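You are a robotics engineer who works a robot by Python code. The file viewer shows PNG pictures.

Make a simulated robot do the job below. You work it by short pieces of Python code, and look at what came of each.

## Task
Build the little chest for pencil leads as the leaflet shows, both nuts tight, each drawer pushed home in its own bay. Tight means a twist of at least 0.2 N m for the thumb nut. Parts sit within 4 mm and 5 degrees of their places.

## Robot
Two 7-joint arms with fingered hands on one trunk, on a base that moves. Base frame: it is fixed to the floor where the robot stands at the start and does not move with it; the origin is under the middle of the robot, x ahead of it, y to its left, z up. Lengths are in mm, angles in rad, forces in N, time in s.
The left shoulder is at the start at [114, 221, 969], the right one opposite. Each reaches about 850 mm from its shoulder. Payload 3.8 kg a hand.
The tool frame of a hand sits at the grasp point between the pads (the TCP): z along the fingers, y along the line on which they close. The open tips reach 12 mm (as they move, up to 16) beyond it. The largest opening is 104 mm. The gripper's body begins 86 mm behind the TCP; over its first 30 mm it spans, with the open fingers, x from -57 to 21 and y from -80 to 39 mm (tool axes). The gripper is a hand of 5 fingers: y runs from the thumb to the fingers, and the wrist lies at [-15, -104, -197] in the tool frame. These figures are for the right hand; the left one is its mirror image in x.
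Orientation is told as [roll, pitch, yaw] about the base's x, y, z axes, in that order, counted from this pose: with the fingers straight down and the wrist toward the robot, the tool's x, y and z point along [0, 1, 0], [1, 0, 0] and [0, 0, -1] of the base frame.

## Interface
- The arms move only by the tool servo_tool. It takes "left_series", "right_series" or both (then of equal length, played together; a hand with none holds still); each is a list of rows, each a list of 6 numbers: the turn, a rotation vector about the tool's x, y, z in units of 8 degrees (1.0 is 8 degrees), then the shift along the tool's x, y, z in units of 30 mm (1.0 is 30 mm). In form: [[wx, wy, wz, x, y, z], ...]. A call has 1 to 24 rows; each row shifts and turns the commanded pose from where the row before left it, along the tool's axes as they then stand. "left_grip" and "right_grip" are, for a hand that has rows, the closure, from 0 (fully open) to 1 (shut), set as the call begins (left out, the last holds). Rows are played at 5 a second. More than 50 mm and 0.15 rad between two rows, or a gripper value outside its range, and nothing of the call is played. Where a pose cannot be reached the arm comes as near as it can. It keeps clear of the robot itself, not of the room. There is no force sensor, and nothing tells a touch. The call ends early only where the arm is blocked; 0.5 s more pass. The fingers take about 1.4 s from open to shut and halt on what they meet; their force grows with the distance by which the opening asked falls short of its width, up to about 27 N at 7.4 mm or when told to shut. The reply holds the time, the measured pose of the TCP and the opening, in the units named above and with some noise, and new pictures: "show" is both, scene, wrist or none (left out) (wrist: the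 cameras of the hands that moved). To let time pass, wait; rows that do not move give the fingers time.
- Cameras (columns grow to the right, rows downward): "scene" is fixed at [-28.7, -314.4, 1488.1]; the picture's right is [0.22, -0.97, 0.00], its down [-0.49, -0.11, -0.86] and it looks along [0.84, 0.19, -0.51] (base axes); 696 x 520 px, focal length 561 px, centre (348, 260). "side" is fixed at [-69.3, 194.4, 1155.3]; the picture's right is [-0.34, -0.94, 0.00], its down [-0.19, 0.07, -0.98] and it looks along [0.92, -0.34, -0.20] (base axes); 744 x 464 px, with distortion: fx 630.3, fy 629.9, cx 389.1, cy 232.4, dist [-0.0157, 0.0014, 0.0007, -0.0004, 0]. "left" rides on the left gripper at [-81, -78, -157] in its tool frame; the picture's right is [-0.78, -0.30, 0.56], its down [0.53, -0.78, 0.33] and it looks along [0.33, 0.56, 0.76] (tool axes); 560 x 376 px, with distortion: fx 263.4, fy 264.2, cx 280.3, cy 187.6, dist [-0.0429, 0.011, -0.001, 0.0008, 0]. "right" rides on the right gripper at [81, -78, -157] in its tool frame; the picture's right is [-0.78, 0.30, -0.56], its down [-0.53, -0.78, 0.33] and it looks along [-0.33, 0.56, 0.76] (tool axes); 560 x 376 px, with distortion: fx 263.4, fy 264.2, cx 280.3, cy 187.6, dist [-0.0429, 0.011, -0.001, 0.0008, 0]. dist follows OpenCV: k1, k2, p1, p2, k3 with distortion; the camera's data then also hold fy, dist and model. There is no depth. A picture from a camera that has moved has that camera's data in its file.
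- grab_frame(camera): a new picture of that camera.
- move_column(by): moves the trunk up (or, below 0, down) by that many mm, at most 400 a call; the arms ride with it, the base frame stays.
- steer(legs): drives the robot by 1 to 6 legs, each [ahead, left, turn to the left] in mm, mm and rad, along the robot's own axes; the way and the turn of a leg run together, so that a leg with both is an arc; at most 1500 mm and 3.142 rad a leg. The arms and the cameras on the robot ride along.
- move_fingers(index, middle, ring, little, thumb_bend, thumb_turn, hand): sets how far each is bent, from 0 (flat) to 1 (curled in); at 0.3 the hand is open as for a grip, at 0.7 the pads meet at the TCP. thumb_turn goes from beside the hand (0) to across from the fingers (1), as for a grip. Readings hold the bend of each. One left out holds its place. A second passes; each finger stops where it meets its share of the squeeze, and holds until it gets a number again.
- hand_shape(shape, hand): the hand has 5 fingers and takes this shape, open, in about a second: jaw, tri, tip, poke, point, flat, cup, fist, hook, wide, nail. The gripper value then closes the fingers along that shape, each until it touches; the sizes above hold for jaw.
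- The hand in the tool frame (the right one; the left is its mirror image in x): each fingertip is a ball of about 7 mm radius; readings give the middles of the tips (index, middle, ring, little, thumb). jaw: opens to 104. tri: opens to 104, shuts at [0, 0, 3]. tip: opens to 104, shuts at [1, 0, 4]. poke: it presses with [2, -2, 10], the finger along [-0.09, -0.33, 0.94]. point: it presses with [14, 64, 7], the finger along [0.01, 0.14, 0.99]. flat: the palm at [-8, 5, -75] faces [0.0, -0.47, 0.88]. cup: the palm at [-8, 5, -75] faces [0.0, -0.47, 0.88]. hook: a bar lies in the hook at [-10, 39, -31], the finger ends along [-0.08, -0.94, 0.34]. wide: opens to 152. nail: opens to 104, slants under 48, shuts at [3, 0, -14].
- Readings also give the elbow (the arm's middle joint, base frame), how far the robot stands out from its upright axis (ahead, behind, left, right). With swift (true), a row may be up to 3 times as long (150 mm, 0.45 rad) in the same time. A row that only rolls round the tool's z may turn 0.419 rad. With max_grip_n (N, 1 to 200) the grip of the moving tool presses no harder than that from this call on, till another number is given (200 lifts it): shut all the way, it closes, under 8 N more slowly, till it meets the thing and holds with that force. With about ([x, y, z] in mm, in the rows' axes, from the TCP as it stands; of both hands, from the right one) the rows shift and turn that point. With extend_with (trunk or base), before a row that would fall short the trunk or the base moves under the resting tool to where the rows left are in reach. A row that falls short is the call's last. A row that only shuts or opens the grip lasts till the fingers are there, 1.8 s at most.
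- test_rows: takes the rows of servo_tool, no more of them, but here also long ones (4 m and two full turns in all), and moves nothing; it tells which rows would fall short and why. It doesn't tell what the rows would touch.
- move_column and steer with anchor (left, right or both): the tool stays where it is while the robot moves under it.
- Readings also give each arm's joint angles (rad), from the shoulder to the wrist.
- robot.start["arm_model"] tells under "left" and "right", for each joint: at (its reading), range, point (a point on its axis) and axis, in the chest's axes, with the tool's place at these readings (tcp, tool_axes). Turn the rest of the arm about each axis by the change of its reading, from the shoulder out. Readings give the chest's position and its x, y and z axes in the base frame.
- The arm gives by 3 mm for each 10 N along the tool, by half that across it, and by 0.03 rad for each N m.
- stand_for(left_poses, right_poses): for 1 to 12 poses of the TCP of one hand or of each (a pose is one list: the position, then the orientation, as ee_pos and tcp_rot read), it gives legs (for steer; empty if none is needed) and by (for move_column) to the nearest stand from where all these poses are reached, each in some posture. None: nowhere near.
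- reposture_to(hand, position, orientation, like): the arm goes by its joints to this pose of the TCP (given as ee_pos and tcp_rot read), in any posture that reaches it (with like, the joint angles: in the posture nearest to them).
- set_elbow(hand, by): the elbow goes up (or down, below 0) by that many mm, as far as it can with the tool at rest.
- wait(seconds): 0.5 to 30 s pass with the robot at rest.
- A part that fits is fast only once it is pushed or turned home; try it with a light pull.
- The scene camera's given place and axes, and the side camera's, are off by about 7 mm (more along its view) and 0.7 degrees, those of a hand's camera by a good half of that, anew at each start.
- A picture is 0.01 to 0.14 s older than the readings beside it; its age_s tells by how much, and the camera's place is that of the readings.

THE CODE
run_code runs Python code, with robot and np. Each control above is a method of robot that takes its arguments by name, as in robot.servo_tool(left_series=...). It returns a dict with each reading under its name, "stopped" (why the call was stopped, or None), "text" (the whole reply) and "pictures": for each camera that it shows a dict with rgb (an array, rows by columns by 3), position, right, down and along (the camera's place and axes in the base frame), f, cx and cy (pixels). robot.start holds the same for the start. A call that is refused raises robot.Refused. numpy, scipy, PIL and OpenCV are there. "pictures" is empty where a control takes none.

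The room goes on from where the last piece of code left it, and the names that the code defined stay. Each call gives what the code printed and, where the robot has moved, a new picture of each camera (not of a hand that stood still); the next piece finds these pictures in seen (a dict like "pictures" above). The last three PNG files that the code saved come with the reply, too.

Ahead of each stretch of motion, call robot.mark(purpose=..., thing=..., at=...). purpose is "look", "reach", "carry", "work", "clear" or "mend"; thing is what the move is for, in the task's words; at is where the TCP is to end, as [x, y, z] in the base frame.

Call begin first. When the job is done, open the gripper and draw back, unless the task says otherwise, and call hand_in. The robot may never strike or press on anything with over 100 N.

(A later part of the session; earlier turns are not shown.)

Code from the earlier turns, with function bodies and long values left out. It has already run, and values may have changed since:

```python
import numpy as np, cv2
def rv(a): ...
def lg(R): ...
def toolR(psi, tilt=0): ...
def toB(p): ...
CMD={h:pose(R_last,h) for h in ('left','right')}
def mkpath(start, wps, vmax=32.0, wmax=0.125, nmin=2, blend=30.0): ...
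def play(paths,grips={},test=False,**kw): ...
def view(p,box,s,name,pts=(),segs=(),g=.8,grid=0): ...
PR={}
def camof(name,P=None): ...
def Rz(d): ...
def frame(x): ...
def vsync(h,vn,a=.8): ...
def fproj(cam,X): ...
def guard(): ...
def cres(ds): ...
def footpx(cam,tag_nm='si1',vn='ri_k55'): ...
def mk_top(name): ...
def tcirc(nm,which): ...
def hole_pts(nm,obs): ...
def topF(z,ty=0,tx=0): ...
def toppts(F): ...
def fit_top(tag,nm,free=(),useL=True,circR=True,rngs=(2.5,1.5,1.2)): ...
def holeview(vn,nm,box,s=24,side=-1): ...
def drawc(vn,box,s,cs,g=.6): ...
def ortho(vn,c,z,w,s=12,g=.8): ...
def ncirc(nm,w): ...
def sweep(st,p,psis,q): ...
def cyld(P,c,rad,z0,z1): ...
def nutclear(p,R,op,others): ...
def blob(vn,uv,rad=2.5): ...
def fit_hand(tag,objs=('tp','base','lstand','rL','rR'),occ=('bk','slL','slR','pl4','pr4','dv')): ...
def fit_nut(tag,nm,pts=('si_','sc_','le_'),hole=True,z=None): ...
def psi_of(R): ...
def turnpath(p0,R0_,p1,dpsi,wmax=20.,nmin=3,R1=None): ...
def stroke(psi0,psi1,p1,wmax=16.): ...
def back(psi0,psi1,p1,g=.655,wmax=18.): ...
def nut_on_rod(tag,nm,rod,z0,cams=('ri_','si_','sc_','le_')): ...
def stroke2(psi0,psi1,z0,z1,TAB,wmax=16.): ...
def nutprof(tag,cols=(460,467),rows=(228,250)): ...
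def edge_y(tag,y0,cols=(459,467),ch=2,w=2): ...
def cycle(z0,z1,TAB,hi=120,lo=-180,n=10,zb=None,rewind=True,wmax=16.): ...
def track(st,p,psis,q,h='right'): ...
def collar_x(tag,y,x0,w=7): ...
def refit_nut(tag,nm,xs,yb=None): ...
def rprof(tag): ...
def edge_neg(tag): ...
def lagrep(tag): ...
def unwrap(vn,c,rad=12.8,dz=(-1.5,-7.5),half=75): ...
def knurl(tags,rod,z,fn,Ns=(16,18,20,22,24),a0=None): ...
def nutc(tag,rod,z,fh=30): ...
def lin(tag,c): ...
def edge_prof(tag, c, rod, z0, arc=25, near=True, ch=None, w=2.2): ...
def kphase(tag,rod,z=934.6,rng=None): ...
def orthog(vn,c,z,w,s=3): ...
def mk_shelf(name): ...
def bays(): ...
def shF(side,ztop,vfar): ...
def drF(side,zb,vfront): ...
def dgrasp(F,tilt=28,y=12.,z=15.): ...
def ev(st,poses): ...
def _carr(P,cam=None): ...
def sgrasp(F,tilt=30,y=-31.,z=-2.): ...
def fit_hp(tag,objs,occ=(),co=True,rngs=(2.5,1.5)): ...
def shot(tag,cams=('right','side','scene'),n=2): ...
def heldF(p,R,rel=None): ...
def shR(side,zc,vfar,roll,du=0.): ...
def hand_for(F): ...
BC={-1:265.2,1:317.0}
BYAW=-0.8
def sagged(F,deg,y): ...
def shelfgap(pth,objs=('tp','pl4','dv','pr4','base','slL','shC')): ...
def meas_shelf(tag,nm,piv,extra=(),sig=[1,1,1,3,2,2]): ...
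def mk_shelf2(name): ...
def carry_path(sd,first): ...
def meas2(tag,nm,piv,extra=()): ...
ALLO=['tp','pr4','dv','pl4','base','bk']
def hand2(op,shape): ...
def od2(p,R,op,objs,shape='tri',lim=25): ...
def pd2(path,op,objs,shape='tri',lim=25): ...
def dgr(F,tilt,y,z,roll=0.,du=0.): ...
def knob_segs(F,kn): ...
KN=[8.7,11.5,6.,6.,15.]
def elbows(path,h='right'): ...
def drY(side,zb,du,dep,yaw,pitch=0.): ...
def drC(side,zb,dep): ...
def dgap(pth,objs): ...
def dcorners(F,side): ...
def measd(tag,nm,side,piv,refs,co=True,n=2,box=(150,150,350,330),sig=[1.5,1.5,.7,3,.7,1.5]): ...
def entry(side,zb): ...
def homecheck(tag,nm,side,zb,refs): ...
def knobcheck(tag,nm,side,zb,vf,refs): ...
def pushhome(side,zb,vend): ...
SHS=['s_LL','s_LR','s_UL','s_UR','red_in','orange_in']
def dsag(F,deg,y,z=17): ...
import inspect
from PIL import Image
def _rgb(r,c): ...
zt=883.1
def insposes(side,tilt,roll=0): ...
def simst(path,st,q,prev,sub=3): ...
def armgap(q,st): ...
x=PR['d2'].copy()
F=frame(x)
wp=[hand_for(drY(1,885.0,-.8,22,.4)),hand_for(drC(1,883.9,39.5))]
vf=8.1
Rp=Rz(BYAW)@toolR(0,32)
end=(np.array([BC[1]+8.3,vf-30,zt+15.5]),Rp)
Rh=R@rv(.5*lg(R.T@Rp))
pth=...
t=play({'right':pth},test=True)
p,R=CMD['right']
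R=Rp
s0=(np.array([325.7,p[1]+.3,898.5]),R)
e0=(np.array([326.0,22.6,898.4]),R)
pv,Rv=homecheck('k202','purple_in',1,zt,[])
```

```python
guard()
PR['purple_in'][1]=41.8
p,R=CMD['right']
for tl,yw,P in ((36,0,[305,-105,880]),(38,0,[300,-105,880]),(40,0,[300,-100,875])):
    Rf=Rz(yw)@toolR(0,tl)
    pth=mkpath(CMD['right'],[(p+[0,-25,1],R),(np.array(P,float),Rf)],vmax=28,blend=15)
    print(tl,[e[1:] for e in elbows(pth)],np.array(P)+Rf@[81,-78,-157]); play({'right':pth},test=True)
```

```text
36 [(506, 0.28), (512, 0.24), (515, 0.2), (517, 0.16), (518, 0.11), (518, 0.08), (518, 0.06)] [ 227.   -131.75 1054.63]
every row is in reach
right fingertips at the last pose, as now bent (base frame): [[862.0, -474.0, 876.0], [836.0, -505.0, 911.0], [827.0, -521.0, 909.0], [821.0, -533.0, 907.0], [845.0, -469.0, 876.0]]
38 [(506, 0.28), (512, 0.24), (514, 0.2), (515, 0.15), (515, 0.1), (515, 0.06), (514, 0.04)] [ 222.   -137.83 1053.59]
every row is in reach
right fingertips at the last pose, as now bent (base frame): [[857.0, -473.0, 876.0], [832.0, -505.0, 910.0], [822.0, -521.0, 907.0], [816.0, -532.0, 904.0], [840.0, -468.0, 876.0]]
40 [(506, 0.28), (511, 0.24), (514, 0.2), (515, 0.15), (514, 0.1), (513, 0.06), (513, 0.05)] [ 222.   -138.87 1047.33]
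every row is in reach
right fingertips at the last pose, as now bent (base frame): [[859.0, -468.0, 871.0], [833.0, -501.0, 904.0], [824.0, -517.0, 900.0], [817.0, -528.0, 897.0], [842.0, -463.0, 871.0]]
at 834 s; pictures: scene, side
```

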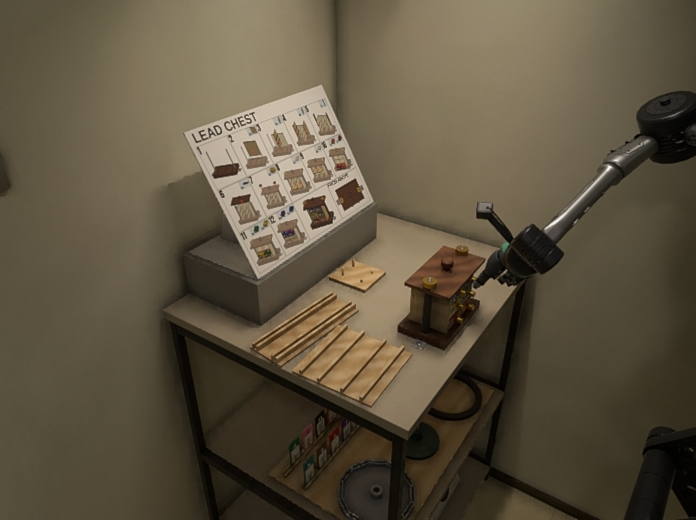

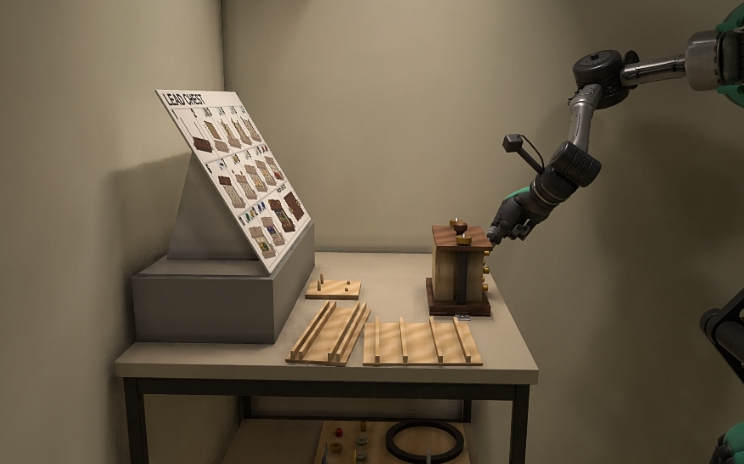

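```python
guard()
Rf=toolR(0,38); P=np.array([302,-105,882.])
pth=mkpath(CMD['right'],[(p+[0,-25,1],R),(P,Rf)],vmax=26,blend=15)
robot.mark(purpose='clear',thing='chest',at=toB(P))
play({'right':pth,'left':[CMD['left']]},{'right':0.,'left':0.})
k=shot('k203',n=3)
INS=['red_in','orange_in','yellow_in','green_in','blue_in','purple_in']
if 'purple_in' not in SHS: SHS.append('purple_in')
pv,Rv=fit_hp('k203',['base','tp','dv','pl4','pr4'],['slL','bk']+SHS)
cam=camof('ri_k203'); c=fproj(cam,np.array([291,42,868.])).round().astype(int); print(c)
view(cam,(c[0]-95,c[1]-90,c[0]+95,c[1]+90),6,'a.png',g=.55) if 'g' in inspect.signature(view).parameters else view(cam,(c[0]-95,c[1]-90,c[0]+95,c[1]+90),6,'a.png')
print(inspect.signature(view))
```

```text
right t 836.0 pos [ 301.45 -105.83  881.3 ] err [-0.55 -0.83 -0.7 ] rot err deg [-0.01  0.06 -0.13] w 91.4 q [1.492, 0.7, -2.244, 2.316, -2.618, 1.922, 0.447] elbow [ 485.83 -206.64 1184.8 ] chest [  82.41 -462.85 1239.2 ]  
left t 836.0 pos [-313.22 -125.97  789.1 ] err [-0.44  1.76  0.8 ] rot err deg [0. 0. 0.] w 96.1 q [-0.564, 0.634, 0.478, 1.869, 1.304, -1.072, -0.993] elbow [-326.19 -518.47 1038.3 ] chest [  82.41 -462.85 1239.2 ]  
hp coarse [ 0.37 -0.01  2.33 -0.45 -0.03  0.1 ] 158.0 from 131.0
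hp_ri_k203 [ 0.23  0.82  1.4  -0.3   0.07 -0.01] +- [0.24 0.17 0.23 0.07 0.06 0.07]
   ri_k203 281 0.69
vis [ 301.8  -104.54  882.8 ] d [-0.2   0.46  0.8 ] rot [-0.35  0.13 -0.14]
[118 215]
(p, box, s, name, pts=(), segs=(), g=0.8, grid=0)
at 838 s; pictures: scene, right, left, side, a.png
```

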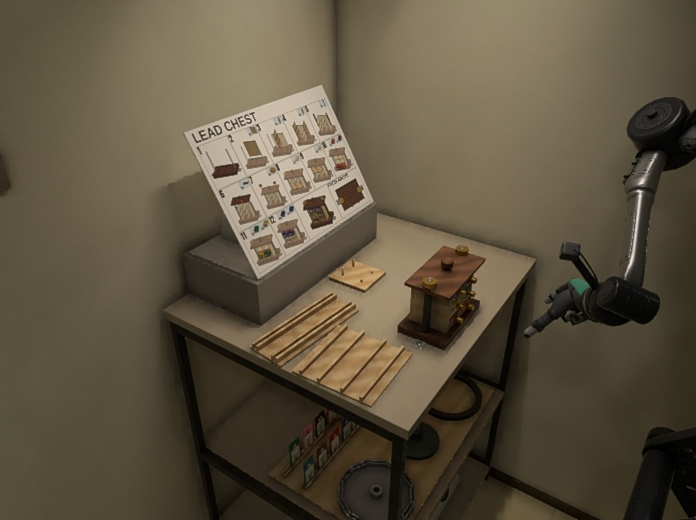

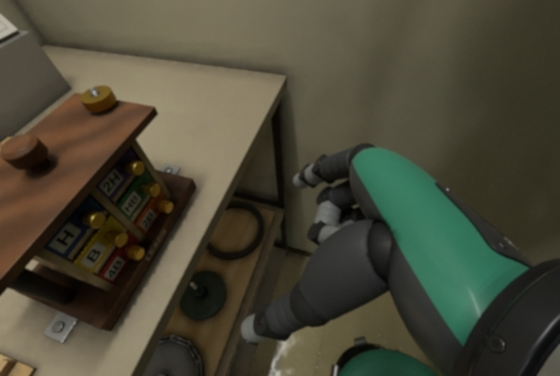

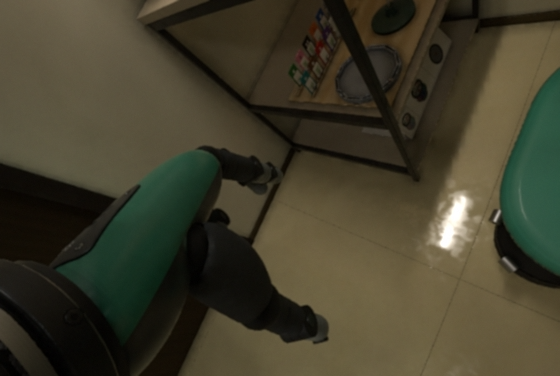

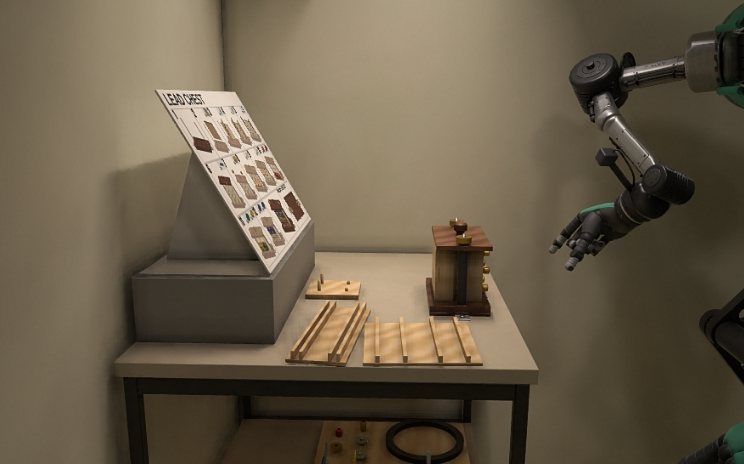

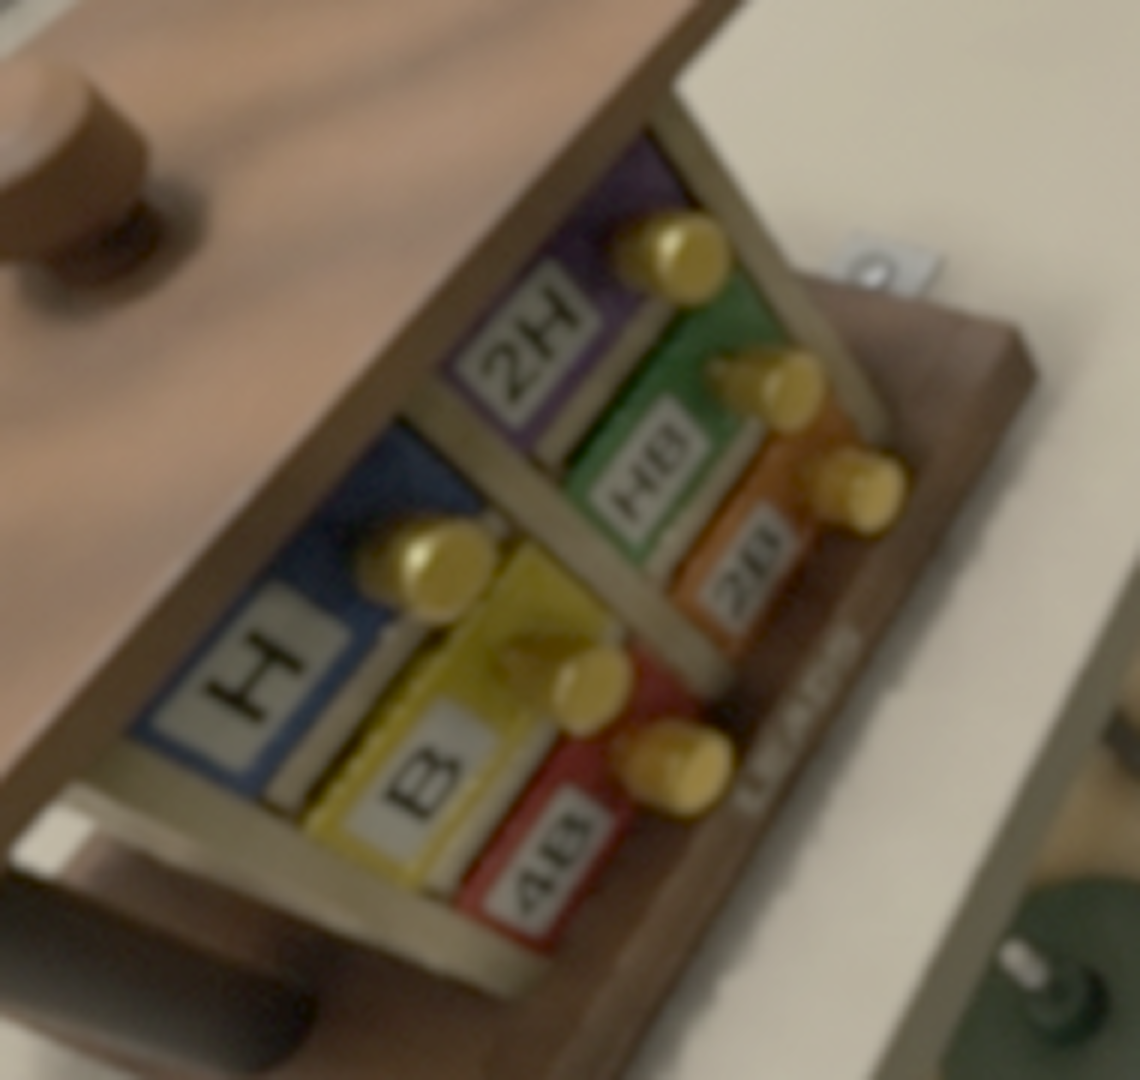

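```python
guard()
def rect(cam,o,ex,ey,w,h,s):
    X,Y=np.meshgrid(np.arange(int(w*s))/s,np.arange(int(h*s))/s)
    P=np.array(o,float)+X[...,None]*np.array(ex,float)+Y[...,None]*np.array(ey,float)
    uv=fproj(cam,P.reshape(-1,3)).reshape(*X.shape,2).astype(np.float32)
    im=cv2.remap(cam['rgb'],uv,None,cv2.INTER_CUBIC); return (255*(im/255.)**.55).astype(np.uint8)
ex=Rz(BYAW)@[1,0,0]
a=rect(camof('ri_k203'),[228,42.9,925],ex,[0,0,-1],128,118,7)
for z in (818.8,818.8+22.1,851.2,851.2+22.1,883.1,883.1+22.1):
    y=int((925-z)*7); a[y,::6]=(0,255,255)
Image.fromarray(a).save('a.png')
segs=np.concatenate([np.array(knob_segs(frame(PR[n]),KN)) for n in INS])
b=view(camof('si_k203'),(425,210,505,325),9,None,g=.7)
c=view(camof('si_k203'),(425,210,505,325),9,None,segs=segs,g=.7)
Image.fromarray(np.hstack([b,c])).save('b.png')
view(camof('sc_k203'),(230,160,380,285),8,'c.png',g=.8)
```

```text
at 838 s; pictures: a.png, b.png, c.png
```

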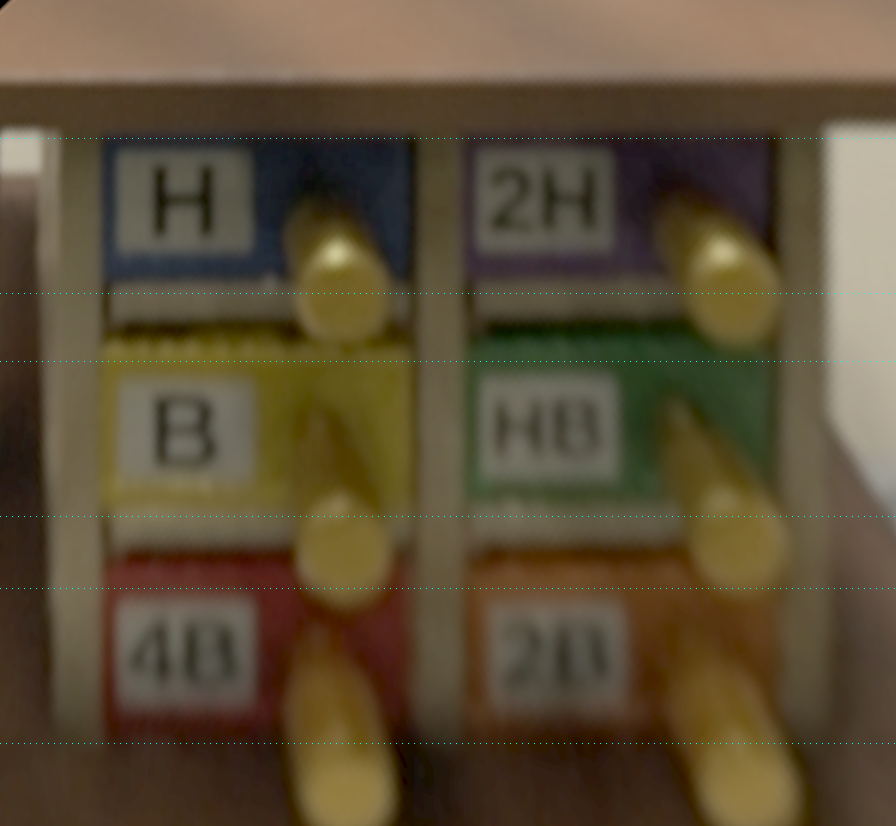

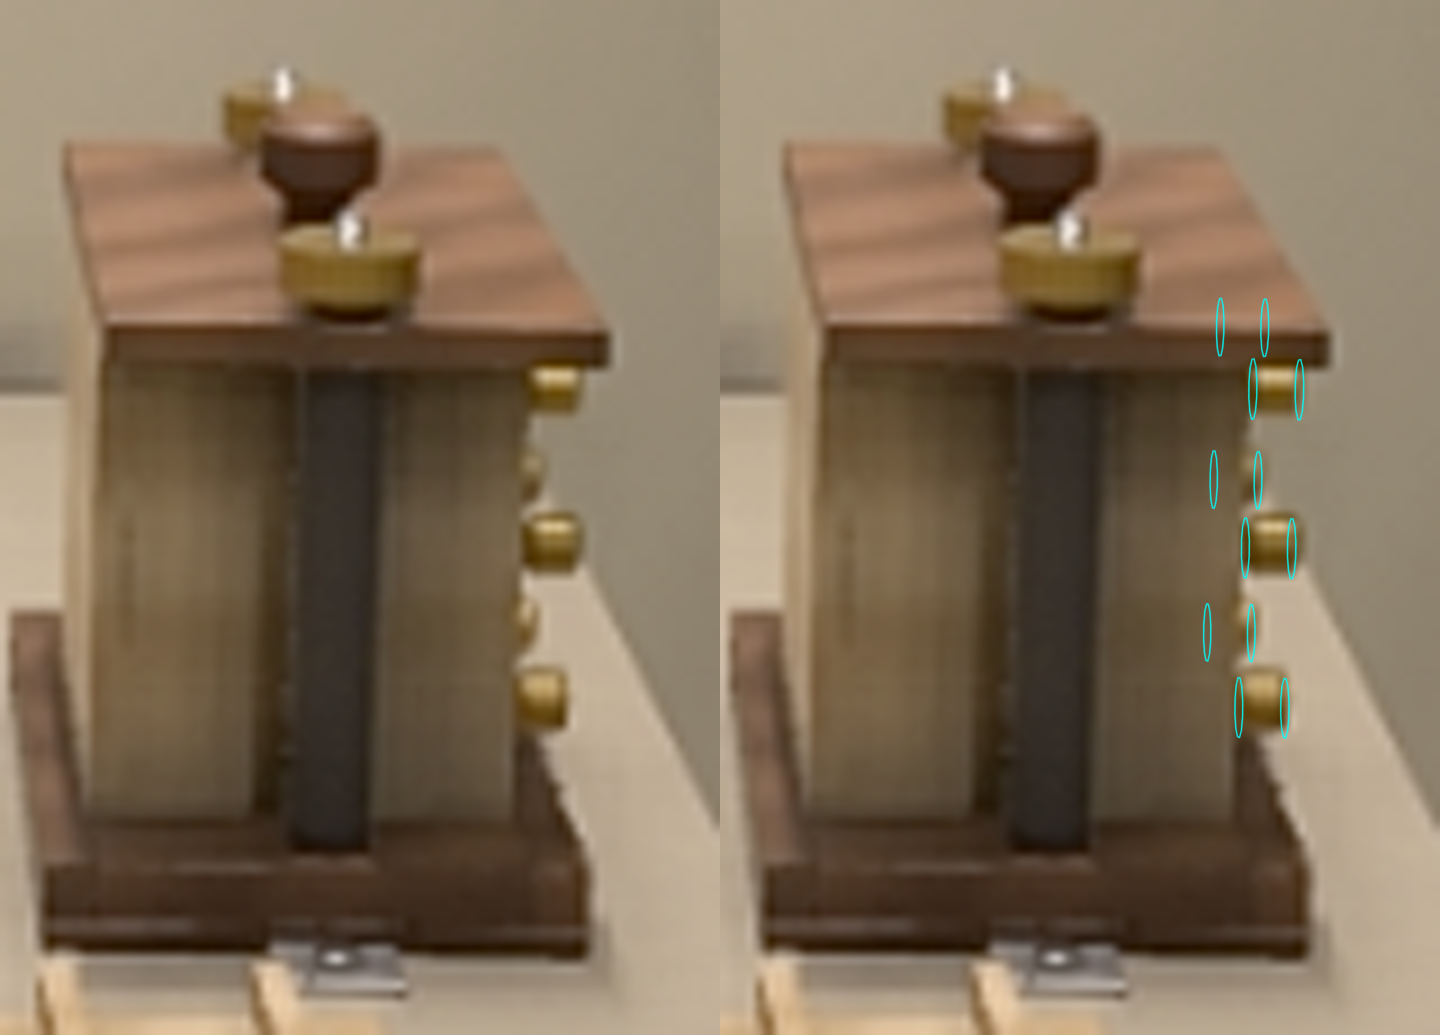

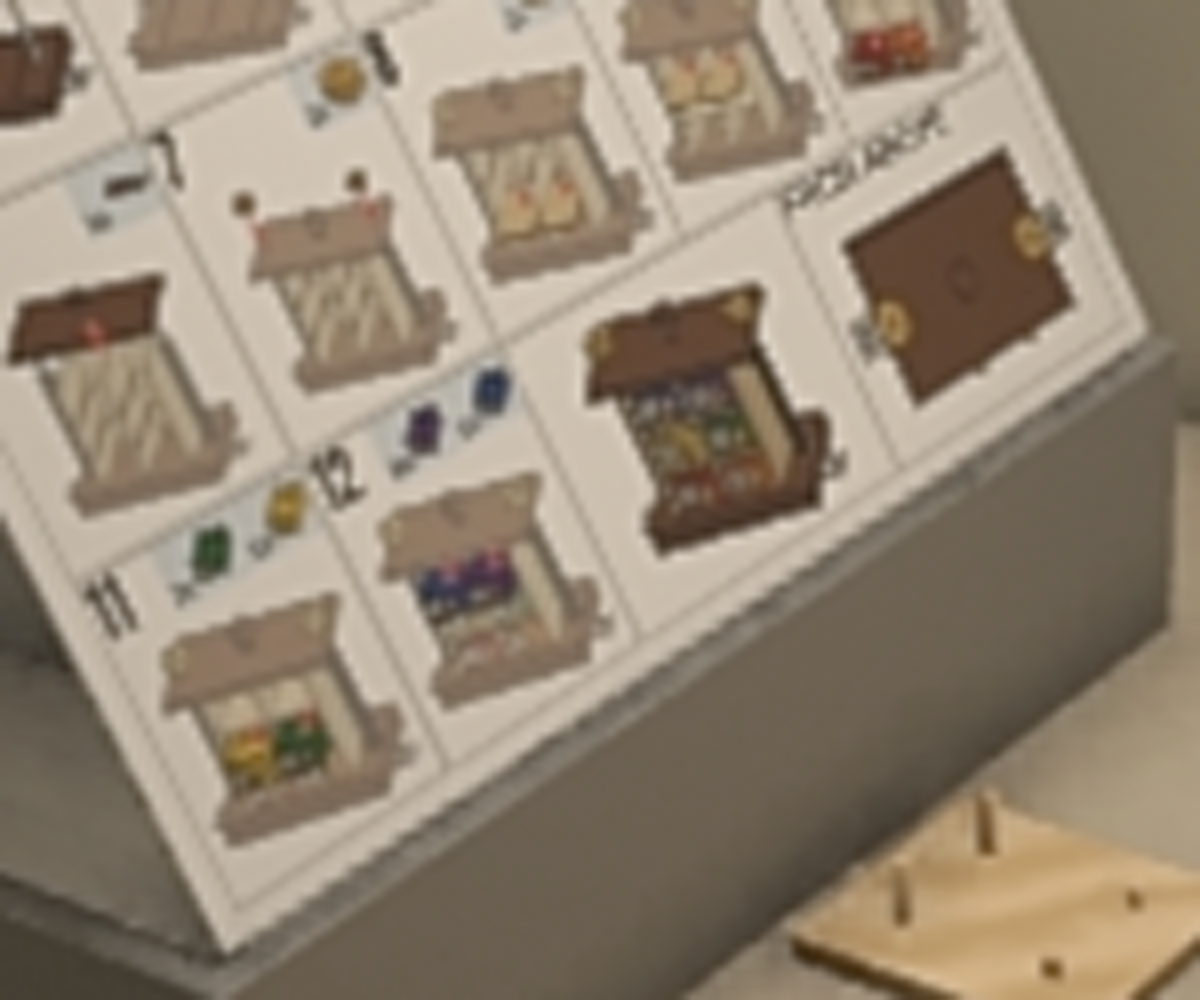

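```python
guard()
# average several side frames for low noise
fr=[_rgb(robot.grab_frame(camera='side'),'side').astype(np.float32) for _ in range(6)]
avg=np.mean(fr,0)
def knob_end(im,n):
    cam=camof('si_k203'); F=frame(PR[n]); out=[]
    ys=np.arange(-22,-8,.1)
    prof=np.zeros((len(ys),3))
    for dz in (-2,-1,0,1,2):
        P=F[0]+np.c_[np.full(len(ys),KN[0]-4),ys,np.full(len(ys),KN[1]+dz+.8)]@F[1].T
        uv=fproj(cam,P).astype(np.float32)[None]
        prof+=cv2.remap(im.astype(np.float32),uv,None,cv2.INTER_CUBIC)[0]/5
    b=prof[:,2]; bg=b[:15].mean(); lo=b[-30:].mean(); i=np.argmax(b<(bg+lo)/2)
    return round(float(PR[n][1]+ys[i]),2)
for tag in ('k177','k179','k180','k182','k184','k186','k192','k197','k203'):
    im=globals()[tag]['side']['rgb']; print(tag,[knob_end(im,n) for n in ('red_in','yellow_in','blue_in','orange_in','green_in')])
print('now',[knob_end(avg,n) for n in ('red_in','yellow_in','blue_in','orange_in','green_in')])
ims=[view(camof('si_'+t),(474,240,498,296),14,None,g=.7) for t in ('k177','k184','k192','k203')]
Image.fromarray(np.hstack(ims)).save('a.png')
```

```text
k177 [27.4, 27.2, 20.4, 26.2, 29.9]
k179 [27.4, 22.8, 20.4, 26.2, 19.8]
k180 [27.4, 20.5, 20.4, 26.2, 19.8]
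k182 [27.4, 22.9, 20.4, 26.2, 19.8]
k184 [27.3, 26.2, 20.4, 26.1, 26.0]
k186 [27.4, 26.6, 26.8, 26.2, 26.5]
k192 [27.4, 26.3, 27.3, 26.2, 26.4]
k197 [27.4, 26.3, 27.3, 26.2, 26.3]
k203 [27.4, 26.2, 27.4, 26.2, 26.4]
now [27.4, 26.3, 27.3, 26.2, 26.4]
at 840 s; pictures: a.png
```

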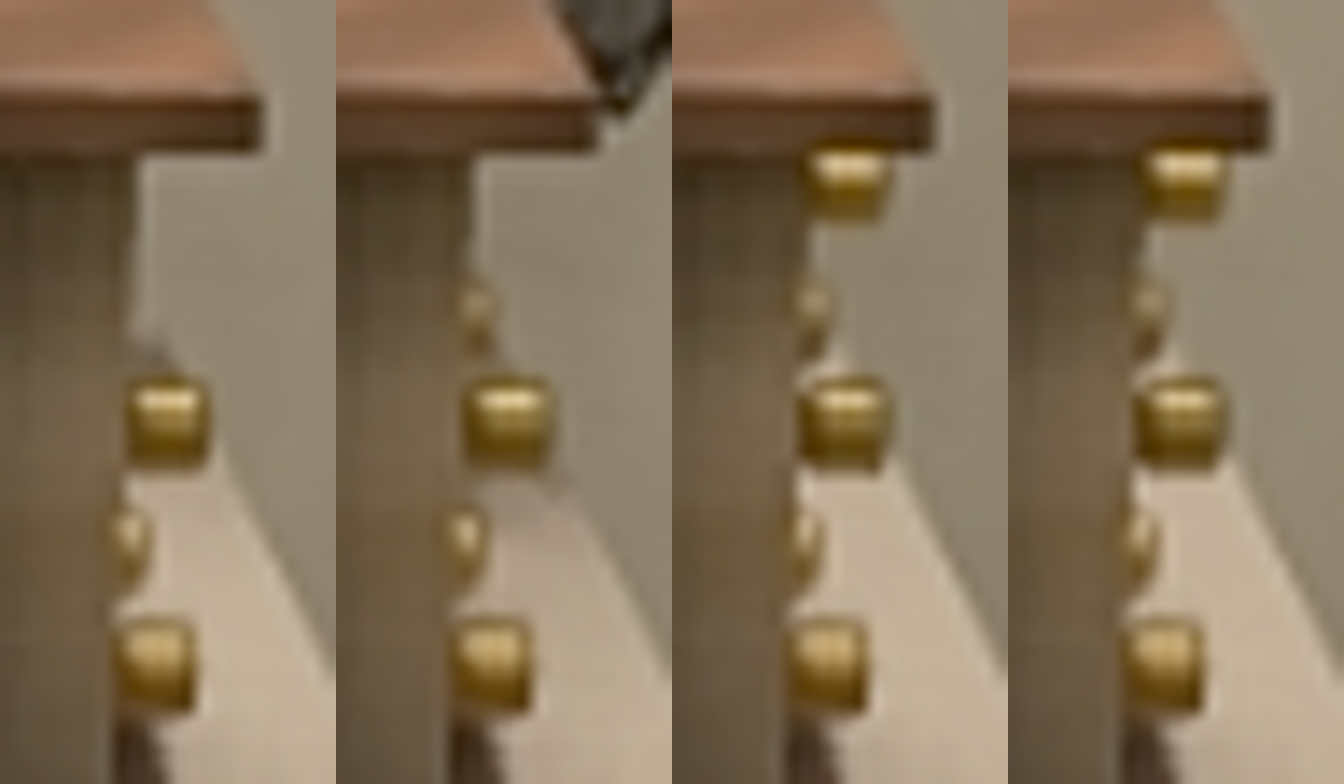

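Request:
hand_in()

```text
Handed in.
```

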